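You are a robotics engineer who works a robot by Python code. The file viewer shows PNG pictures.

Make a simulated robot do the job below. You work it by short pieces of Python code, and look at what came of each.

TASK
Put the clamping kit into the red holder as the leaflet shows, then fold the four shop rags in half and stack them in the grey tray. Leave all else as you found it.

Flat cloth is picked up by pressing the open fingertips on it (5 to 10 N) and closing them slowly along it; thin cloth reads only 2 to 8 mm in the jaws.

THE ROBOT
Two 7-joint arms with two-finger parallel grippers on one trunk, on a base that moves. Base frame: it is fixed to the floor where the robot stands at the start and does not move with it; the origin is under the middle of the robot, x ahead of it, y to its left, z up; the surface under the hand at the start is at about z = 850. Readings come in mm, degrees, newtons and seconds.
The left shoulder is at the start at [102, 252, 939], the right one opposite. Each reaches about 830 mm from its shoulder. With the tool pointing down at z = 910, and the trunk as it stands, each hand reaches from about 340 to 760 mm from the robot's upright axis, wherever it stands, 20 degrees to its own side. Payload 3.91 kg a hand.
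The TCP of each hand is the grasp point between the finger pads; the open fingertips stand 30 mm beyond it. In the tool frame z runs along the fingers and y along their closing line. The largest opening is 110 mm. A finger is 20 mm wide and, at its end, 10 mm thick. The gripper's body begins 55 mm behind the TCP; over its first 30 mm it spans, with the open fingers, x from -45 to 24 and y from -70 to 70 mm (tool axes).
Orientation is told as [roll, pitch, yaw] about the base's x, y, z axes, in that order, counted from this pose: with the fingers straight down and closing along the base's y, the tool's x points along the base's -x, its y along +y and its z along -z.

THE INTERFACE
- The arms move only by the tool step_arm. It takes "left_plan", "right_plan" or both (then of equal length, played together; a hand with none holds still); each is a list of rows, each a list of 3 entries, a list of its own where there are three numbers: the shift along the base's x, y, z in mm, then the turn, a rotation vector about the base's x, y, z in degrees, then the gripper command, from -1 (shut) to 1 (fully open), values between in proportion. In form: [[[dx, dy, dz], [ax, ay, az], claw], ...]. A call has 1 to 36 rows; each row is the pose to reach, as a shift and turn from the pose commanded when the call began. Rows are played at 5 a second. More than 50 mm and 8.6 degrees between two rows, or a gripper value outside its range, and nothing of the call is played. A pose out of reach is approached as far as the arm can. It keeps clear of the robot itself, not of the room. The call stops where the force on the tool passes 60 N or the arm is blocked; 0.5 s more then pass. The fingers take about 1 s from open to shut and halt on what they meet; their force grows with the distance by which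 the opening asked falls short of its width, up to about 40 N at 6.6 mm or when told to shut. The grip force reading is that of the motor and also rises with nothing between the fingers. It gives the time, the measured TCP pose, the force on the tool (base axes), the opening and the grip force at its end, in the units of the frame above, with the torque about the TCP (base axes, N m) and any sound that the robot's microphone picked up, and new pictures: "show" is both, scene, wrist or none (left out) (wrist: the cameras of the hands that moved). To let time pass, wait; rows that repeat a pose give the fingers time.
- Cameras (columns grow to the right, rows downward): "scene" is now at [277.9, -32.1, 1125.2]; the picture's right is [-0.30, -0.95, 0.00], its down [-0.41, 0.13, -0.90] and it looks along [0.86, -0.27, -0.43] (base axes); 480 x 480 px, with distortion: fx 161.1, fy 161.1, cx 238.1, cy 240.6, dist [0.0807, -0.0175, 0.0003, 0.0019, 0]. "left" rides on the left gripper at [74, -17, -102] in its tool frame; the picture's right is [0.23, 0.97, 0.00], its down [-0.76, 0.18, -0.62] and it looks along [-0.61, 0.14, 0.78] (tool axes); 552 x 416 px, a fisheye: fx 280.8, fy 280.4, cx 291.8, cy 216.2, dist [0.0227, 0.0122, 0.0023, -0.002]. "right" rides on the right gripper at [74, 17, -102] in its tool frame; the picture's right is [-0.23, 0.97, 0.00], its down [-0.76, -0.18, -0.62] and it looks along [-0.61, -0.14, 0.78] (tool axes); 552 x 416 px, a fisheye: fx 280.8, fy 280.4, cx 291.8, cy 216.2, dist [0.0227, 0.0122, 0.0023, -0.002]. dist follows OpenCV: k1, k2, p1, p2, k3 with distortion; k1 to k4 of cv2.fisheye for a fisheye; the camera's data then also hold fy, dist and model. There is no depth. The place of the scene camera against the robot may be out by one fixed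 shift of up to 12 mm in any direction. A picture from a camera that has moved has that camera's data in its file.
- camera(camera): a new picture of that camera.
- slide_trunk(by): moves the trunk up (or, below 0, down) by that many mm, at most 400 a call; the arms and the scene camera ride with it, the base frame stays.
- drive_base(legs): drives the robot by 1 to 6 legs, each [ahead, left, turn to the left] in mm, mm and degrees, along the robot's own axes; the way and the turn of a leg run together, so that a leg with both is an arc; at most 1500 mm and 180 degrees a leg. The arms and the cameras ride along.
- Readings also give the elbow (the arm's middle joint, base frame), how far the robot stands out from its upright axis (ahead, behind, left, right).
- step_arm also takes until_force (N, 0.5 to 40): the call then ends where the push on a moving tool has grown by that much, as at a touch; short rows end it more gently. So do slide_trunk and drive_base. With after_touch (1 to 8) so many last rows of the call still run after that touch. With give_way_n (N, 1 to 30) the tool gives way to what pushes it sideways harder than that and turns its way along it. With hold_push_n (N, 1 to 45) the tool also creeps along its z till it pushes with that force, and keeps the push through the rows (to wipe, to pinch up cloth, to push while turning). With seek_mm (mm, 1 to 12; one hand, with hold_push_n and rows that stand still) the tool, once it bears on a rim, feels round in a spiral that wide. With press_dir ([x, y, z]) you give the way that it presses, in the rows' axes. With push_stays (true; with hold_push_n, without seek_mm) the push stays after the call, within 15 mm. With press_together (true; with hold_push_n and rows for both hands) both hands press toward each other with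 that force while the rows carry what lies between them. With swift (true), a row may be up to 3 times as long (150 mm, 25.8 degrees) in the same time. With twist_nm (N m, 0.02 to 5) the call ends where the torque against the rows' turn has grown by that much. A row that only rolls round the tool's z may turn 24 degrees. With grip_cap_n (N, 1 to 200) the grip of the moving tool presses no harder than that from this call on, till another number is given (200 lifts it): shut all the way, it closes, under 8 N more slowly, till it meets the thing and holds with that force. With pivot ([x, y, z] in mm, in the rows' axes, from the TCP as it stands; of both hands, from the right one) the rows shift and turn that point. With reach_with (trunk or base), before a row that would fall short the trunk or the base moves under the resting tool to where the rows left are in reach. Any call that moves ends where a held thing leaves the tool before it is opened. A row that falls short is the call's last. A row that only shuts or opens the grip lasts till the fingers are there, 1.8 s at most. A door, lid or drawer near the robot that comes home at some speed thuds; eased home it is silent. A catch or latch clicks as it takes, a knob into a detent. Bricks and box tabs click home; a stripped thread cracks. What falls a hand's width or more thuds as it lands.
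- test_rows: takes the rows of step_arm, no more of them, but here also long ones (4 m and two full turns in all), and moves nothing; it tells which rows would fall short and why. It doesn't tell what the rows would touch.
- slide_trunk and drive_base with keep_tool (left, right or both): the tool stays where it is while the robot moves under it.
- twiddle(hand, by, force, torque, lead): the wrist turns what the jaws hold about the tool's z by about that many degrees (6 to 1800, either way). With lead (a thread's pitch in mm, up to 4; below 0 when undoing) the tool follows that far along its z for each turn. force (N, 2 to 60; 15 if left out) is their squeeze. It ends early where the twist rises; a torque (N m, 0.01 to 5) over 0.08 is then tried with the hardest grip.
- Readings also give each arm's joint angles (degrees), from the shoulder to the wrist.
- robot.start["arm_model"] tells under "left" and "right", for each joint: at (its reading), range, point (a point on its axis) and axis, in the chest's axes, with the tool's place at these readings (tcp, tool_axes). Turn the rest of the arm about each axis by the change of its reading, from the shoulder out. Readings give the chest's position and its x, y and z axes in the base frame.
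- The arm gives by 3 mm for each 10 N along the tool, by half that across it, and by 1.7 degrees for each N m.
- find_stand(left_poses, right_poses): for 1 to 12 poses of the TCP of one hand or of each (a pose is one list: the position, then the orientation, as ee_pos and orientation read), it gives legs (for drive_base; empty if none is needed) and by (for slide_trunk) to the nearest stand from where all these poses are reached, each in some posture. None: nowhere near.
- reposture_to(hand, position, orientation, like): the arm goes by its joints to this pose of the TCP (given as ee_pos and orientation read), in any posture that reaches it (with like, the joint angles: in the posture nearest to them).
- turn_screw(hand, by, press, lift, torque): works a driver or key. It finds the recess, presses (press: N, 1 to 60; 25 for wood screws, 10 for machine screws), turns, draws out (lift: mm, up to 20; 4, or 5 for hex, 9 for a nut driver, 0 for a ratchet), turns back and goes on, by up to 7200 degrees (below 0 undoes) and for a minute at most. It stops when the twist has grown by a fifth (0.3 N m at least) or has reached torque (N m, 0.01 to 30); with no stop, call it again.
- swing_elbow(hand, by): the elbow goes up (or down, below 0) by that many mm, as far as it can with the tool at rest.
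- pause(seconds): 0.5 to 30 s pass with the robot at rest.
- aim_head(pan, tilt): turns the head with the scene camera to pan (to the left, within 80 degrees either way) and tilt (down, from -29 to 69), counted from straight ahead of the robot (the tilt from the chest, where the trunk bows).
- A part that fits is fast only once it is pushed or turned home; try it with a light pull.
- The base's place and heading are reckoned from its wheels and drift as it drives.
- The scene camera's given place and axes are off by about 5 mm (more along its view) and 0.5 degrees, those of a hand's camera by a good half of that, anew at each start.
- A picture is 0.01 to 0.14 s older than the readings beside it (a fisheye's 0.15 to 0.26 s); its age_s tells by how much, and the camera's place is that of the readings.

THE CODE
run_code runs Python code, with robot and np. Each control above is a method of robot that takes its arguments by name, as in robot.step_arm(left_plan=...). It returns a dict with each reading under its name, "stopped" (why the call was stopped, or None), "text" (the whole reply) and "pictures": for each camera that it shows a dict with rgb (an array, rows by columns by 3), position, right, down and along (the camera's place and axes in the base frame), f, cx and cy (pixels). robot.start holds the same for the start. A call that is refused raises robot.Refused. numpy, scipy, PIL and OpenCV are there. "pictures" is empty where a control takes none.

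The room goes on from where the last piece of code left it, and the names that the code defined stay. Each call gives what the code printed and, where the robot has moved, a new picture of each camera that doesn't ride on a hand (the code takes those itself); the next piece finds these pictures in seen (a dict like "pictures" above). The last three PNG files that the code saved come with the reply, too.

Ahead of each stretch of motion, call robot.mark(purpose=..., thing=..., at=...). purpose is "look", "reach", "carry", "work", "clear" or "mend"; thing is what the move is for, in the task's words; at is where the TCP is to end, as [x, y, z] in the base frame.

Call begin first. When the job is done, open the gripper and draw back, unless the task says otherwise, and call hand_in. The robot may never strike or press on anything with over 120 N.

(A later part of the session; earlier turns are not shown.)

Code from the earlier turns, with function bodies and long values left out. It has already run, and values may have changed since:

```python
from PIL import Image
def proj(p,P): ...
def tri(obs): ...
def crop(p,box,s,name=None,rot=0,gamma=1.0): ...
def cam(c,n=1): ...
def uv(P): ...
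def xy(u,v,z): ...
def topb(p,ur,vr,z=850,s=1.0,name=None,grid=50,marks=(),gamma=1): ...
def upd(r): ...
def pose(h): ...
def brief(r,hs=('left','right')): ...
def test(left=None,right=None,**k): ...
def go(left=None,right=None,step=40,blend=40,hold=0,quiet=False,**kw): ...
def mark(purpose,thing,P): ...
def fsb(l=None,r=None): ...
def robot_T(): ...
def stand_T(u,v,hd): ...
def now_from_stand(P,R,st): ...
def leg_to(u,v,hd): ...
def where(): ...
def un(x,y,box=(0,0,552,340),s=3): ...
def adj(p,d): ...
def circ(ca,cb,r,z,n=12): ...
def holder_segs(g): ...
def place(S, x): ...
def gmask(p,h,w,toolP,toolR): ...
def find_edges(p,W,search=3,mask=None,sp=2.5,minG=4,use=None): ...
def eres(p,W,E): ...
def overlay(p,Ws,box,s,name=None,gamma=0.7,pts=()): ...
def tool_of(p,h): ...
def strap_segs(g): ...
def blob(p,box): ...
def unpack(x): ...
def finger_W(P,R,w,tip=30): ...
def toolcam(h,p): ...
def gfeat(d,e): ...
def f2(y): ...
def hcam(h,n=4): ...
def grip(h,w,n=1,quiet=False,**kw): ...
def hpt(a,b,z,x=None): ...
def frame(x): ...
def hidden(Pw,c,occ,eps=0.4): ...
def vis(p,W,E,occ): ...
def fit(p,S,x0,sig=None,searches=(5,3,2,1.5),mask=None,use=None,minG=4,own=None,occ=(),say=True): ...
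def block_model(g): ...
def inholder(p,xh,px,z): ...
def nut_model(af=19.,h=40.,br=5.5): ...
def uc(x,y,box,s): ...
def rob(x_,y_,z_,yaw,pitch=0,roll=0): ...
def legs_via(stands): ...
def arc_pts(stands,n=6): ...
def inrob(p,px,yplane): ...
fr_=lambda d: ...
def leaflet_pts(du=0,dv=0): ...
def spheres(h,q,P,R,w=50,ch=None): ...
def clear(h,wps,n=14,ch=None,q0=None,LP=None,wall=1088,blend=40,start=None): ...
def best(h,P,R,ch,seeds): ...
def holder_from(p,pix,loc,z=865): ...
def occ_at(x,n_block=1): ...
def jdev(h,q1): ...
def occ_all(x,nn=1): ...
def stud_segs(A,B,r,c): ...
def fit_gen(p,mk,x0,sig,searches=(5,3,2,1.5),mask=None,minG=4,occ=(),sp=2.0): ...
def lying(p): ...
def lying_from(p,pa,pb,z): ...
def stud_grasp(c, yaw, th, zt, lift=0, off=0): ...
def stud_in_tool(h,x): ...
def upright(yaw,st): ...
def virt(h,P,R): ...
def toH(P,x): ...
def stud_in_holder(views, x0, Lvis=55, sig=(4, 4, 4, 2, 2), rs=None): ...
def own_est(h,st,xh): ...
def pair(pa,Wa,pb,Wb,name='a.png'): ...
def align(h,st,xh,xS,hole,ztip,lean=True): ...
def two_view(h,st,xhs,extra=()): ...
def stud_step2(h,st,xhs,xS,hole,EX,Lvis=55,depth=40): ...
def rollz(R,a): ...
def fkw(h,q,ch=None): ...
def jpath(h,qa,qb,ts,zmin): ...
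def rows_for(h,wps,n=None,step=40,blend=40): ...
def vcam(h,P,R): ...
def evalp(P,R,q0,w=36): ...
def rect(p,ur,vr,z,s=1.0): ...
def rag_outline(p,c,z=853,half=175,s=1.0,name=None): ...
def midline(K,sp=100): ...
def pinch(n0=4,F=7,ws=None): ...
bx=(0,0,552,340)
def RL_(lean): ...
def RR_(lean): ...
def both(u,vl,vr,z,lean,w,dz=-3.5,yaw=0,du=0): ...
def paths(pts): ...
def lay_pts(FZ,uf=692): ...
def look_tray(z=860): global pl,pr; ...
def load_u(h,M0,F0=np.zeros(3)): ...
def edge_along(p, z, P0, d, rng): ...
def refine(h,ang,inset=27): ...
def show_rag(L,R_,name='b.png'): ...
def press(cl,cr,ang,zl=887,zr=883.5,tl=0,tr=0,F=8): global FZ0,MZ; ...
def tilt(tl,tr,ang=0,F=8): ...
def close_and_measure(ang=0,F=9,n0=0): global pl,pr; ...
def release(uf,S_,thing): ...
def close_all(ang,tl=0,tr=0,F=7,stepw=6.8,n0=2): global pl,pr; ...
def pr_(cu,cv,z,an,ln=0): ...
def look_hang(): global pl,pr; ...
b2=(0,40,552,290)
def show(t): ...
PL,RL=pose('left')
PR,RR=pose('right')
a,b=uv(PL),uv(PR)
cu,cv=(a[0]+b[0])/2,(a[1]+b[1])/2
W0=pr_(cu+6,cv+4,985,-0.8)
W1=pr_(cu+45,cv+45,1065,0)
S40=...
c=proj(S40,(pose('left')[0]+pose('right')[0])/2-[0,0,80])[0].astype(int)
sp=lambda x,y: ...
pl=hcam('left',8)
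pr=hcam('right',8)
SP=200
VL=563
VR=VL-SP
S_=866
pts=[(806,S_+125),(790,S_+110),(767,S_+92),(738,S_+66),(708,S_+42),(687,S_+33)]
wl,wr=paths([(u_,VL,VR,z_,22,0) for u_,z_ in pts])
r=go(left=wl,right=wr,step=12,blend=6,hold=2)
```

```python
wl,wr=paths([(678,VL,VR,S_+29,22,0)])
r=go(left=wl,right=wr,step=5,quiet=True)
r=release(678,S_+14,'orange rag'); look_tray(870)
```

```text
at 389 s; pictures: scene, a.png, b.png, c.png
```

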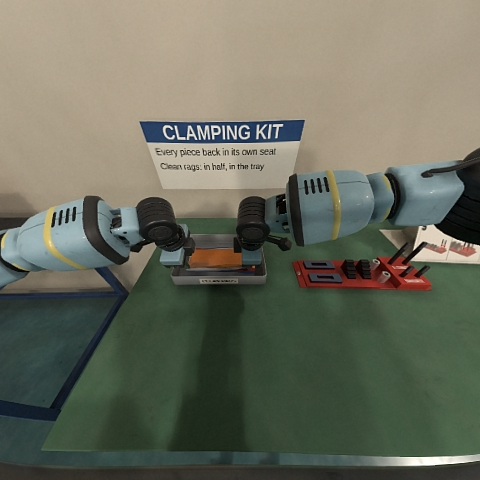

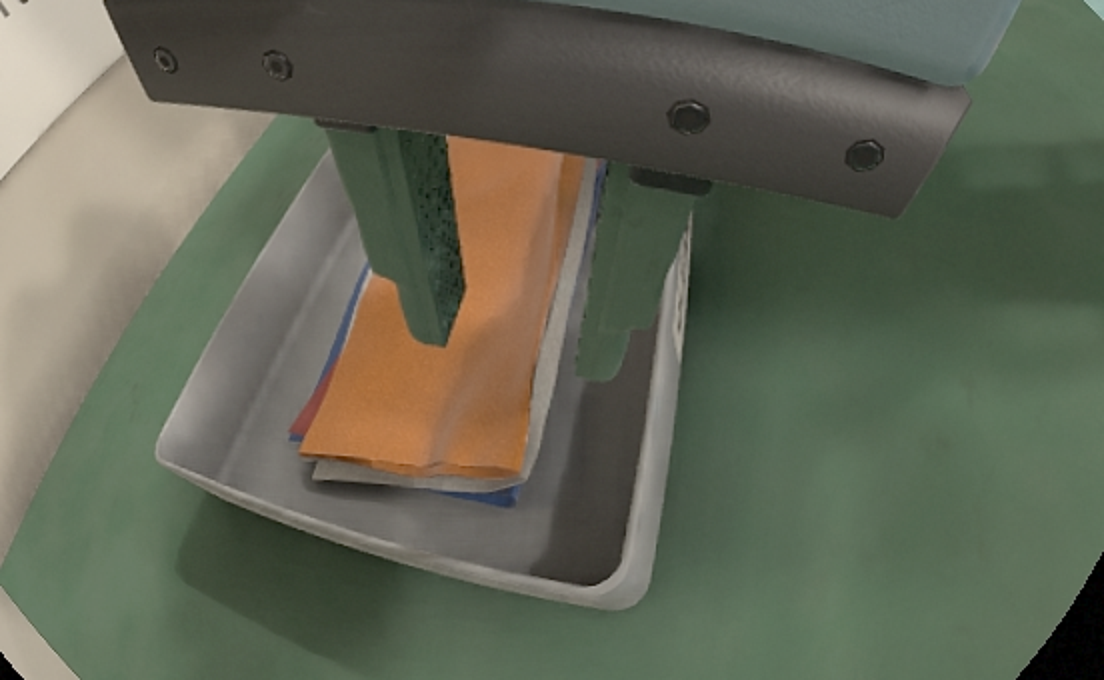

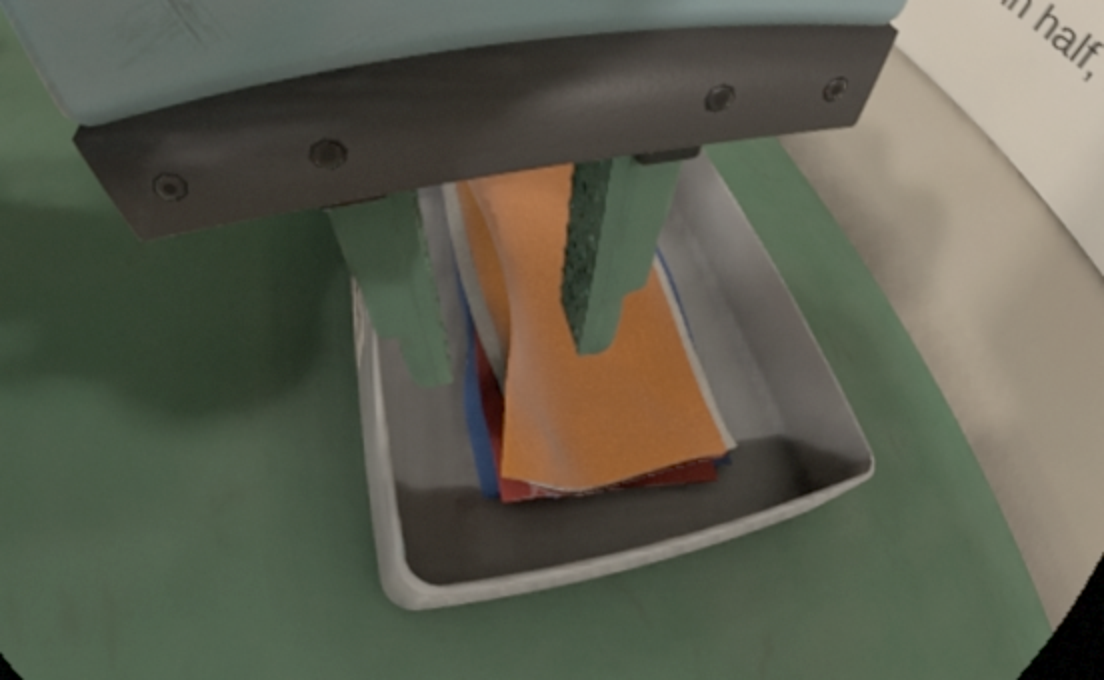

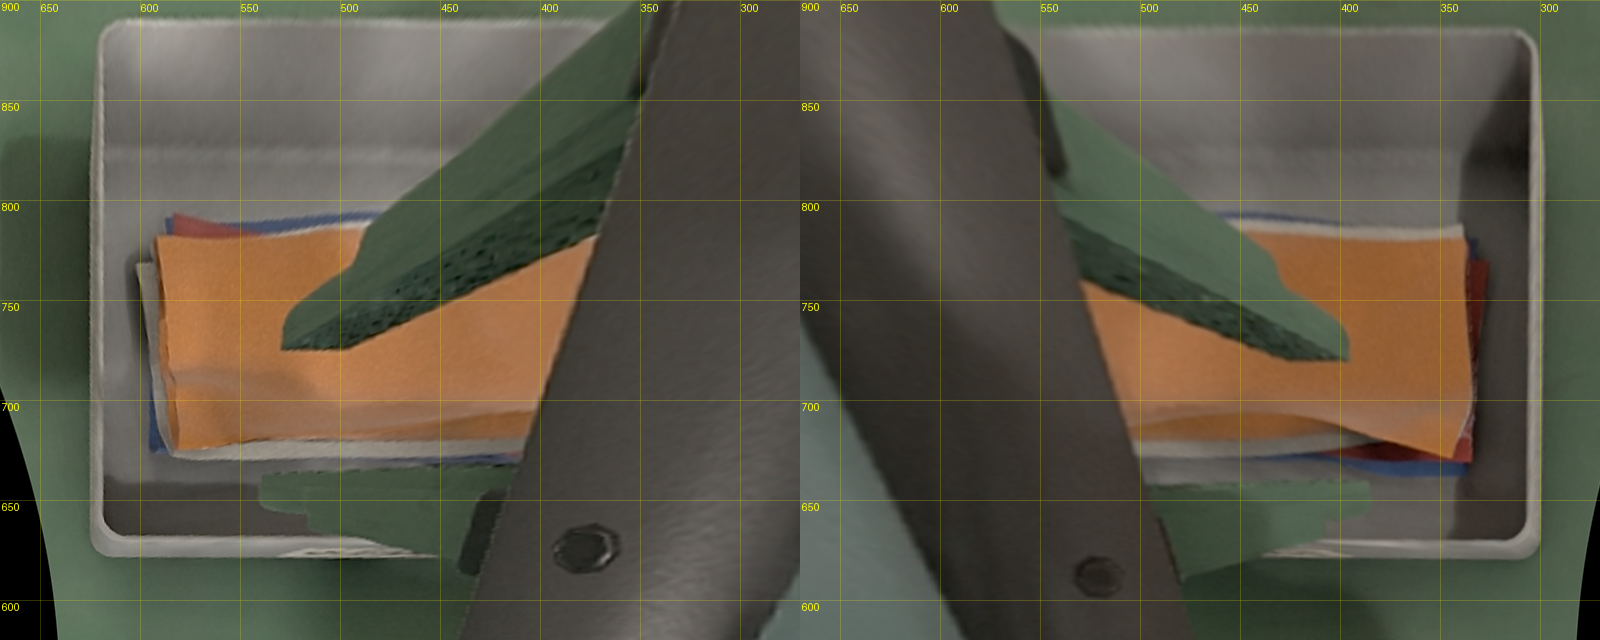

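```python
S41=cam('scene',10); crop(S41,(280,225,460,305),8,'a.png',gamma=0.8)
wl=[(xy(600,590,1010),RL_(18),80),(xy(520,660,1040),RL_(25),110)]
wr=[(xy(600,335,1007),RR_(18),80),(xy(520,260,1037),RR_(25),110)]
o=test(left=wl,right=wr)
mark('clear','the rags in the tray',wl[-1][0])
r=go(left=wl,right=wr,step=36,hold=2)
S42=cam('scene',10); crop(S42,(160,222,280,297),10,'b.png',gamma=0.9)
pl=hcam('left',6); pr=hcam('right',6)
I=Image.new('RGB',(1104,1360)); I.paste(crop(pl,(0,0,552,340),2,rot=180,gamma=0.8),(0,0)); I.paste(crop(pr,(0,0,552,340),2,rot=180,gamma=0.8),(0,680)); I.save('c.png')
```

```text
every row is in reach
t 390.7 stopped: None
  left uvz [ 519.91  659.32 1039.6 ] ori [24.8, -0.1, -105.7] F [ 0.94  1.09 -0.7 ] w 108.2 gf 0.0 q [109.6, 68.7, -78.5, 140.6, 72.6, -88.3, -19.0] elb [ 318.04  941.22 1175.2 ]
  right uvz [ 520.24  259.98 1037.4 ] ori [-25.0, 0.1, 74.3] F [-0.06  0.6  -2.  ] w 108.2 gf 0.1 q [139.8, 36.0, -110.7, 135.7, 77.1, -75.5, 11.4] elb [ 430.09  -35.35 1298.1 ]
  > left joints allow a turn about the tool's z of: [150.0, -190.0]
  > right joints allow a turn about the tool's z of: [160.0, -180.0]
at 391 s; pictures: scene, a.png, b.png, c.png
```

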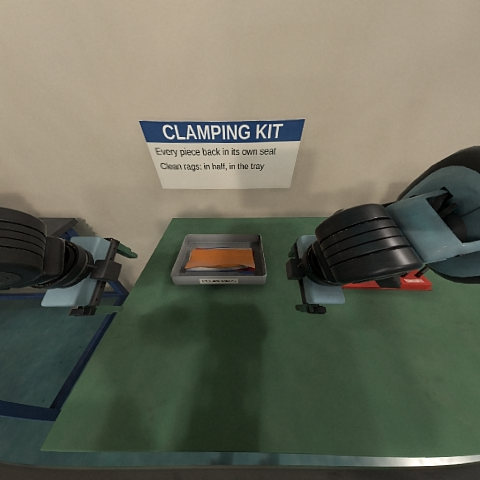

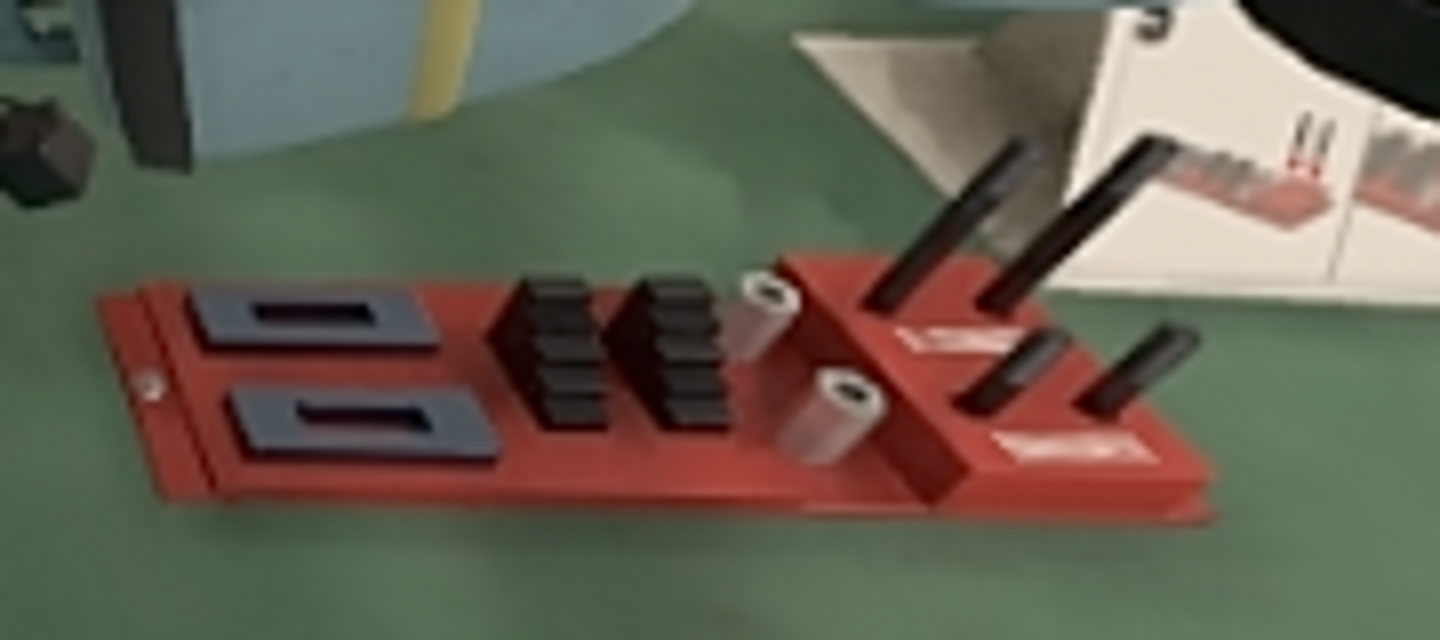

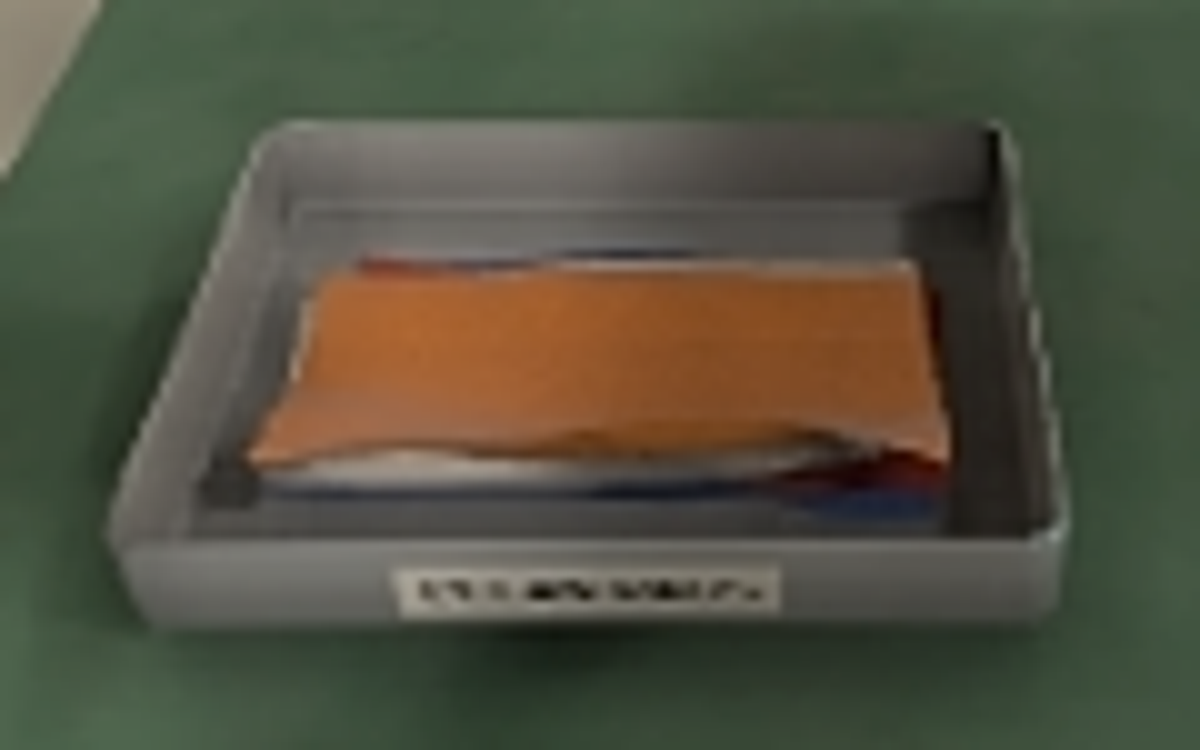

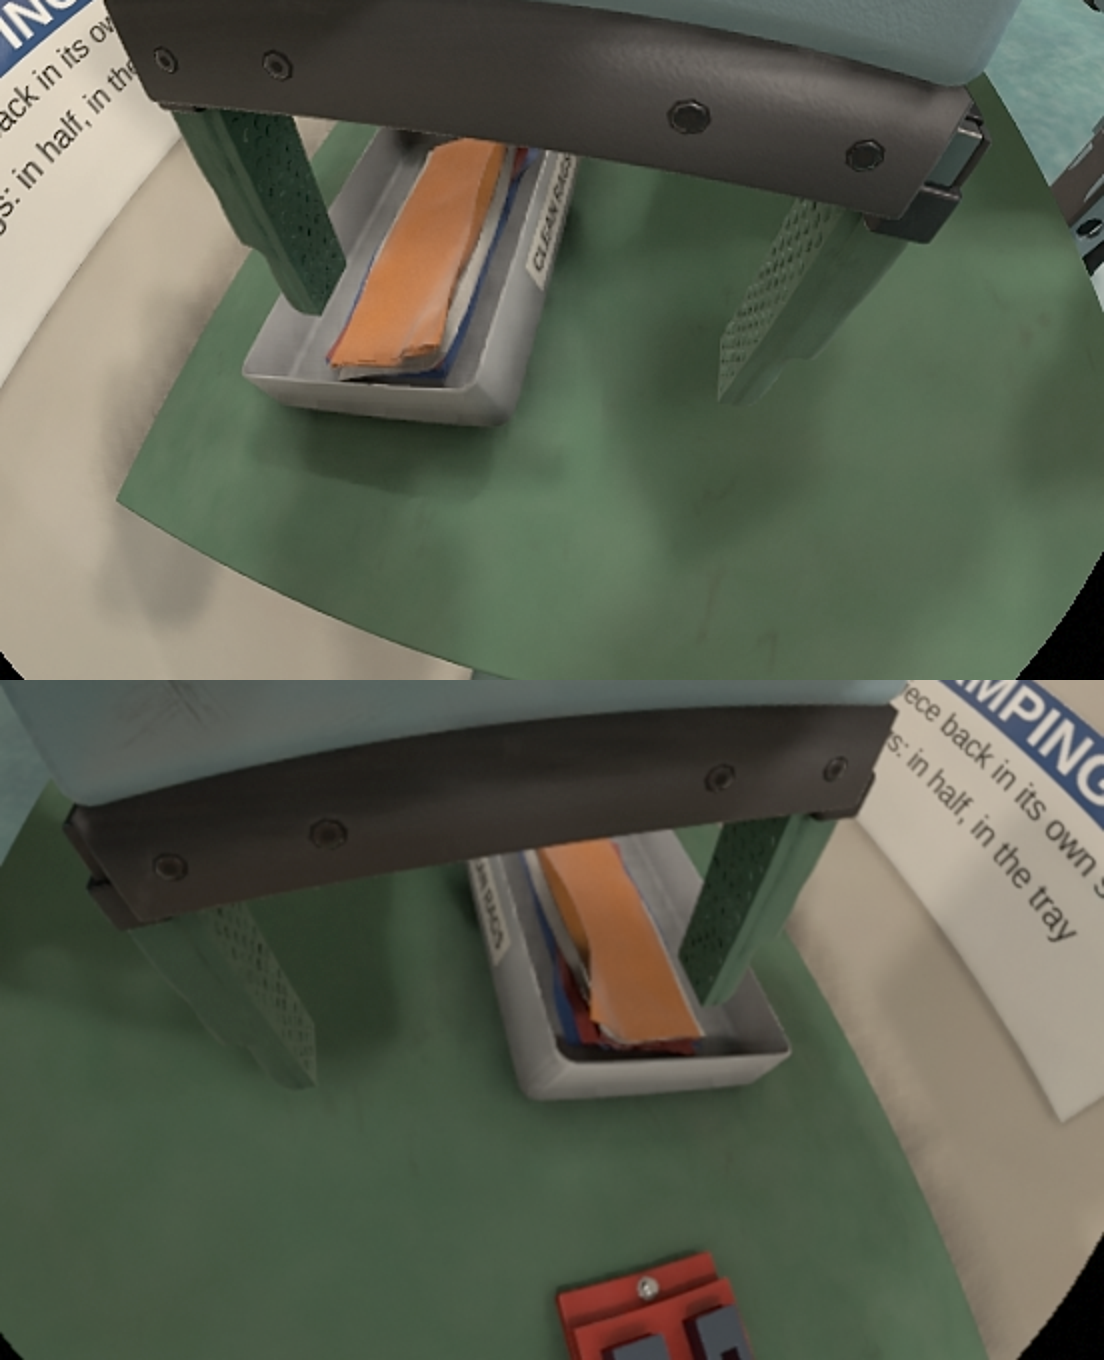

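```python
s2=lambda x,y:(160+x/10-0.5,222+y/10-0.5)
for nm,ob in dict(front_right=[(pl,*un(504,143,bx,2)),(pr,*un(590,1016-680,bx,2))],back_right=[(pl,*un(431,149,bx,2)),(pr,*un(697,1038-680,bx,2))],
    front_left=[(pl,*un(442,343,bx,2)),(S42,*s2(250,458))],back_left=[(pl,*un(331,364,bx,2)),(S42,*s2(324,274))],
    rim_fr=[(pr,*un(562,1058-680,bx,2)),(S42,*s2(1056,533))]).items():
    print(nm,end=' '); show(tri(ob))
I=Image.new('RGB',(1500,900)); I.paste(crop(pl,(260,120,440,290),5,rot=180,gamma=0.8),(0,0)); I.paste(crop(pr,(160,120,300,280),5,rot=180,gamma=0.8),(820,0)); I.save('a.png')
```

```text
front_right [694.86 359.32 860.11] ([array([-2.9, -1. ]), array([-3.7,  1.4])],)
back_right [789.55 339.35 859.36] ([array([-1.5, -0.7]), array([-2.,  1.])],)
front_left [673.53 582.12 885.43] ([array([3.8, 1.2]), array([-0. ,  1.4])],)
back_left [795.33 586.53 859.28] ([array([2.1, 0.6]), array([0.1, 0.8])],)
rim_fr [624.87 301.1  908.29] ([array([-3.8,  1.2]), array([0.1, 1.3])],)
at 391 s; pictures: a.png
```

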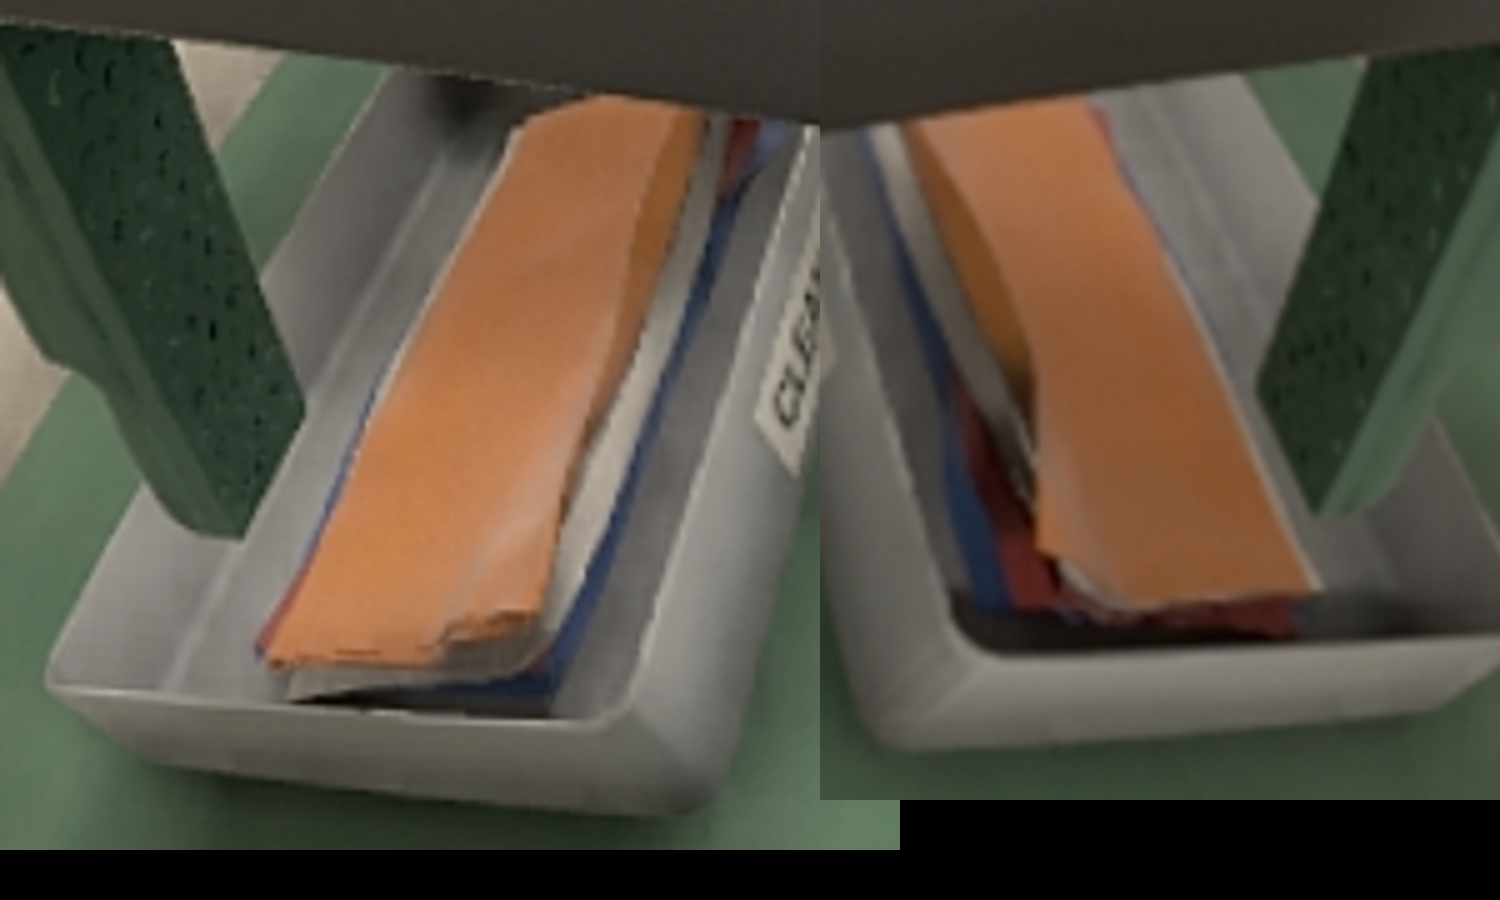

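Request:
hand_in()

```text
Handed in.
```

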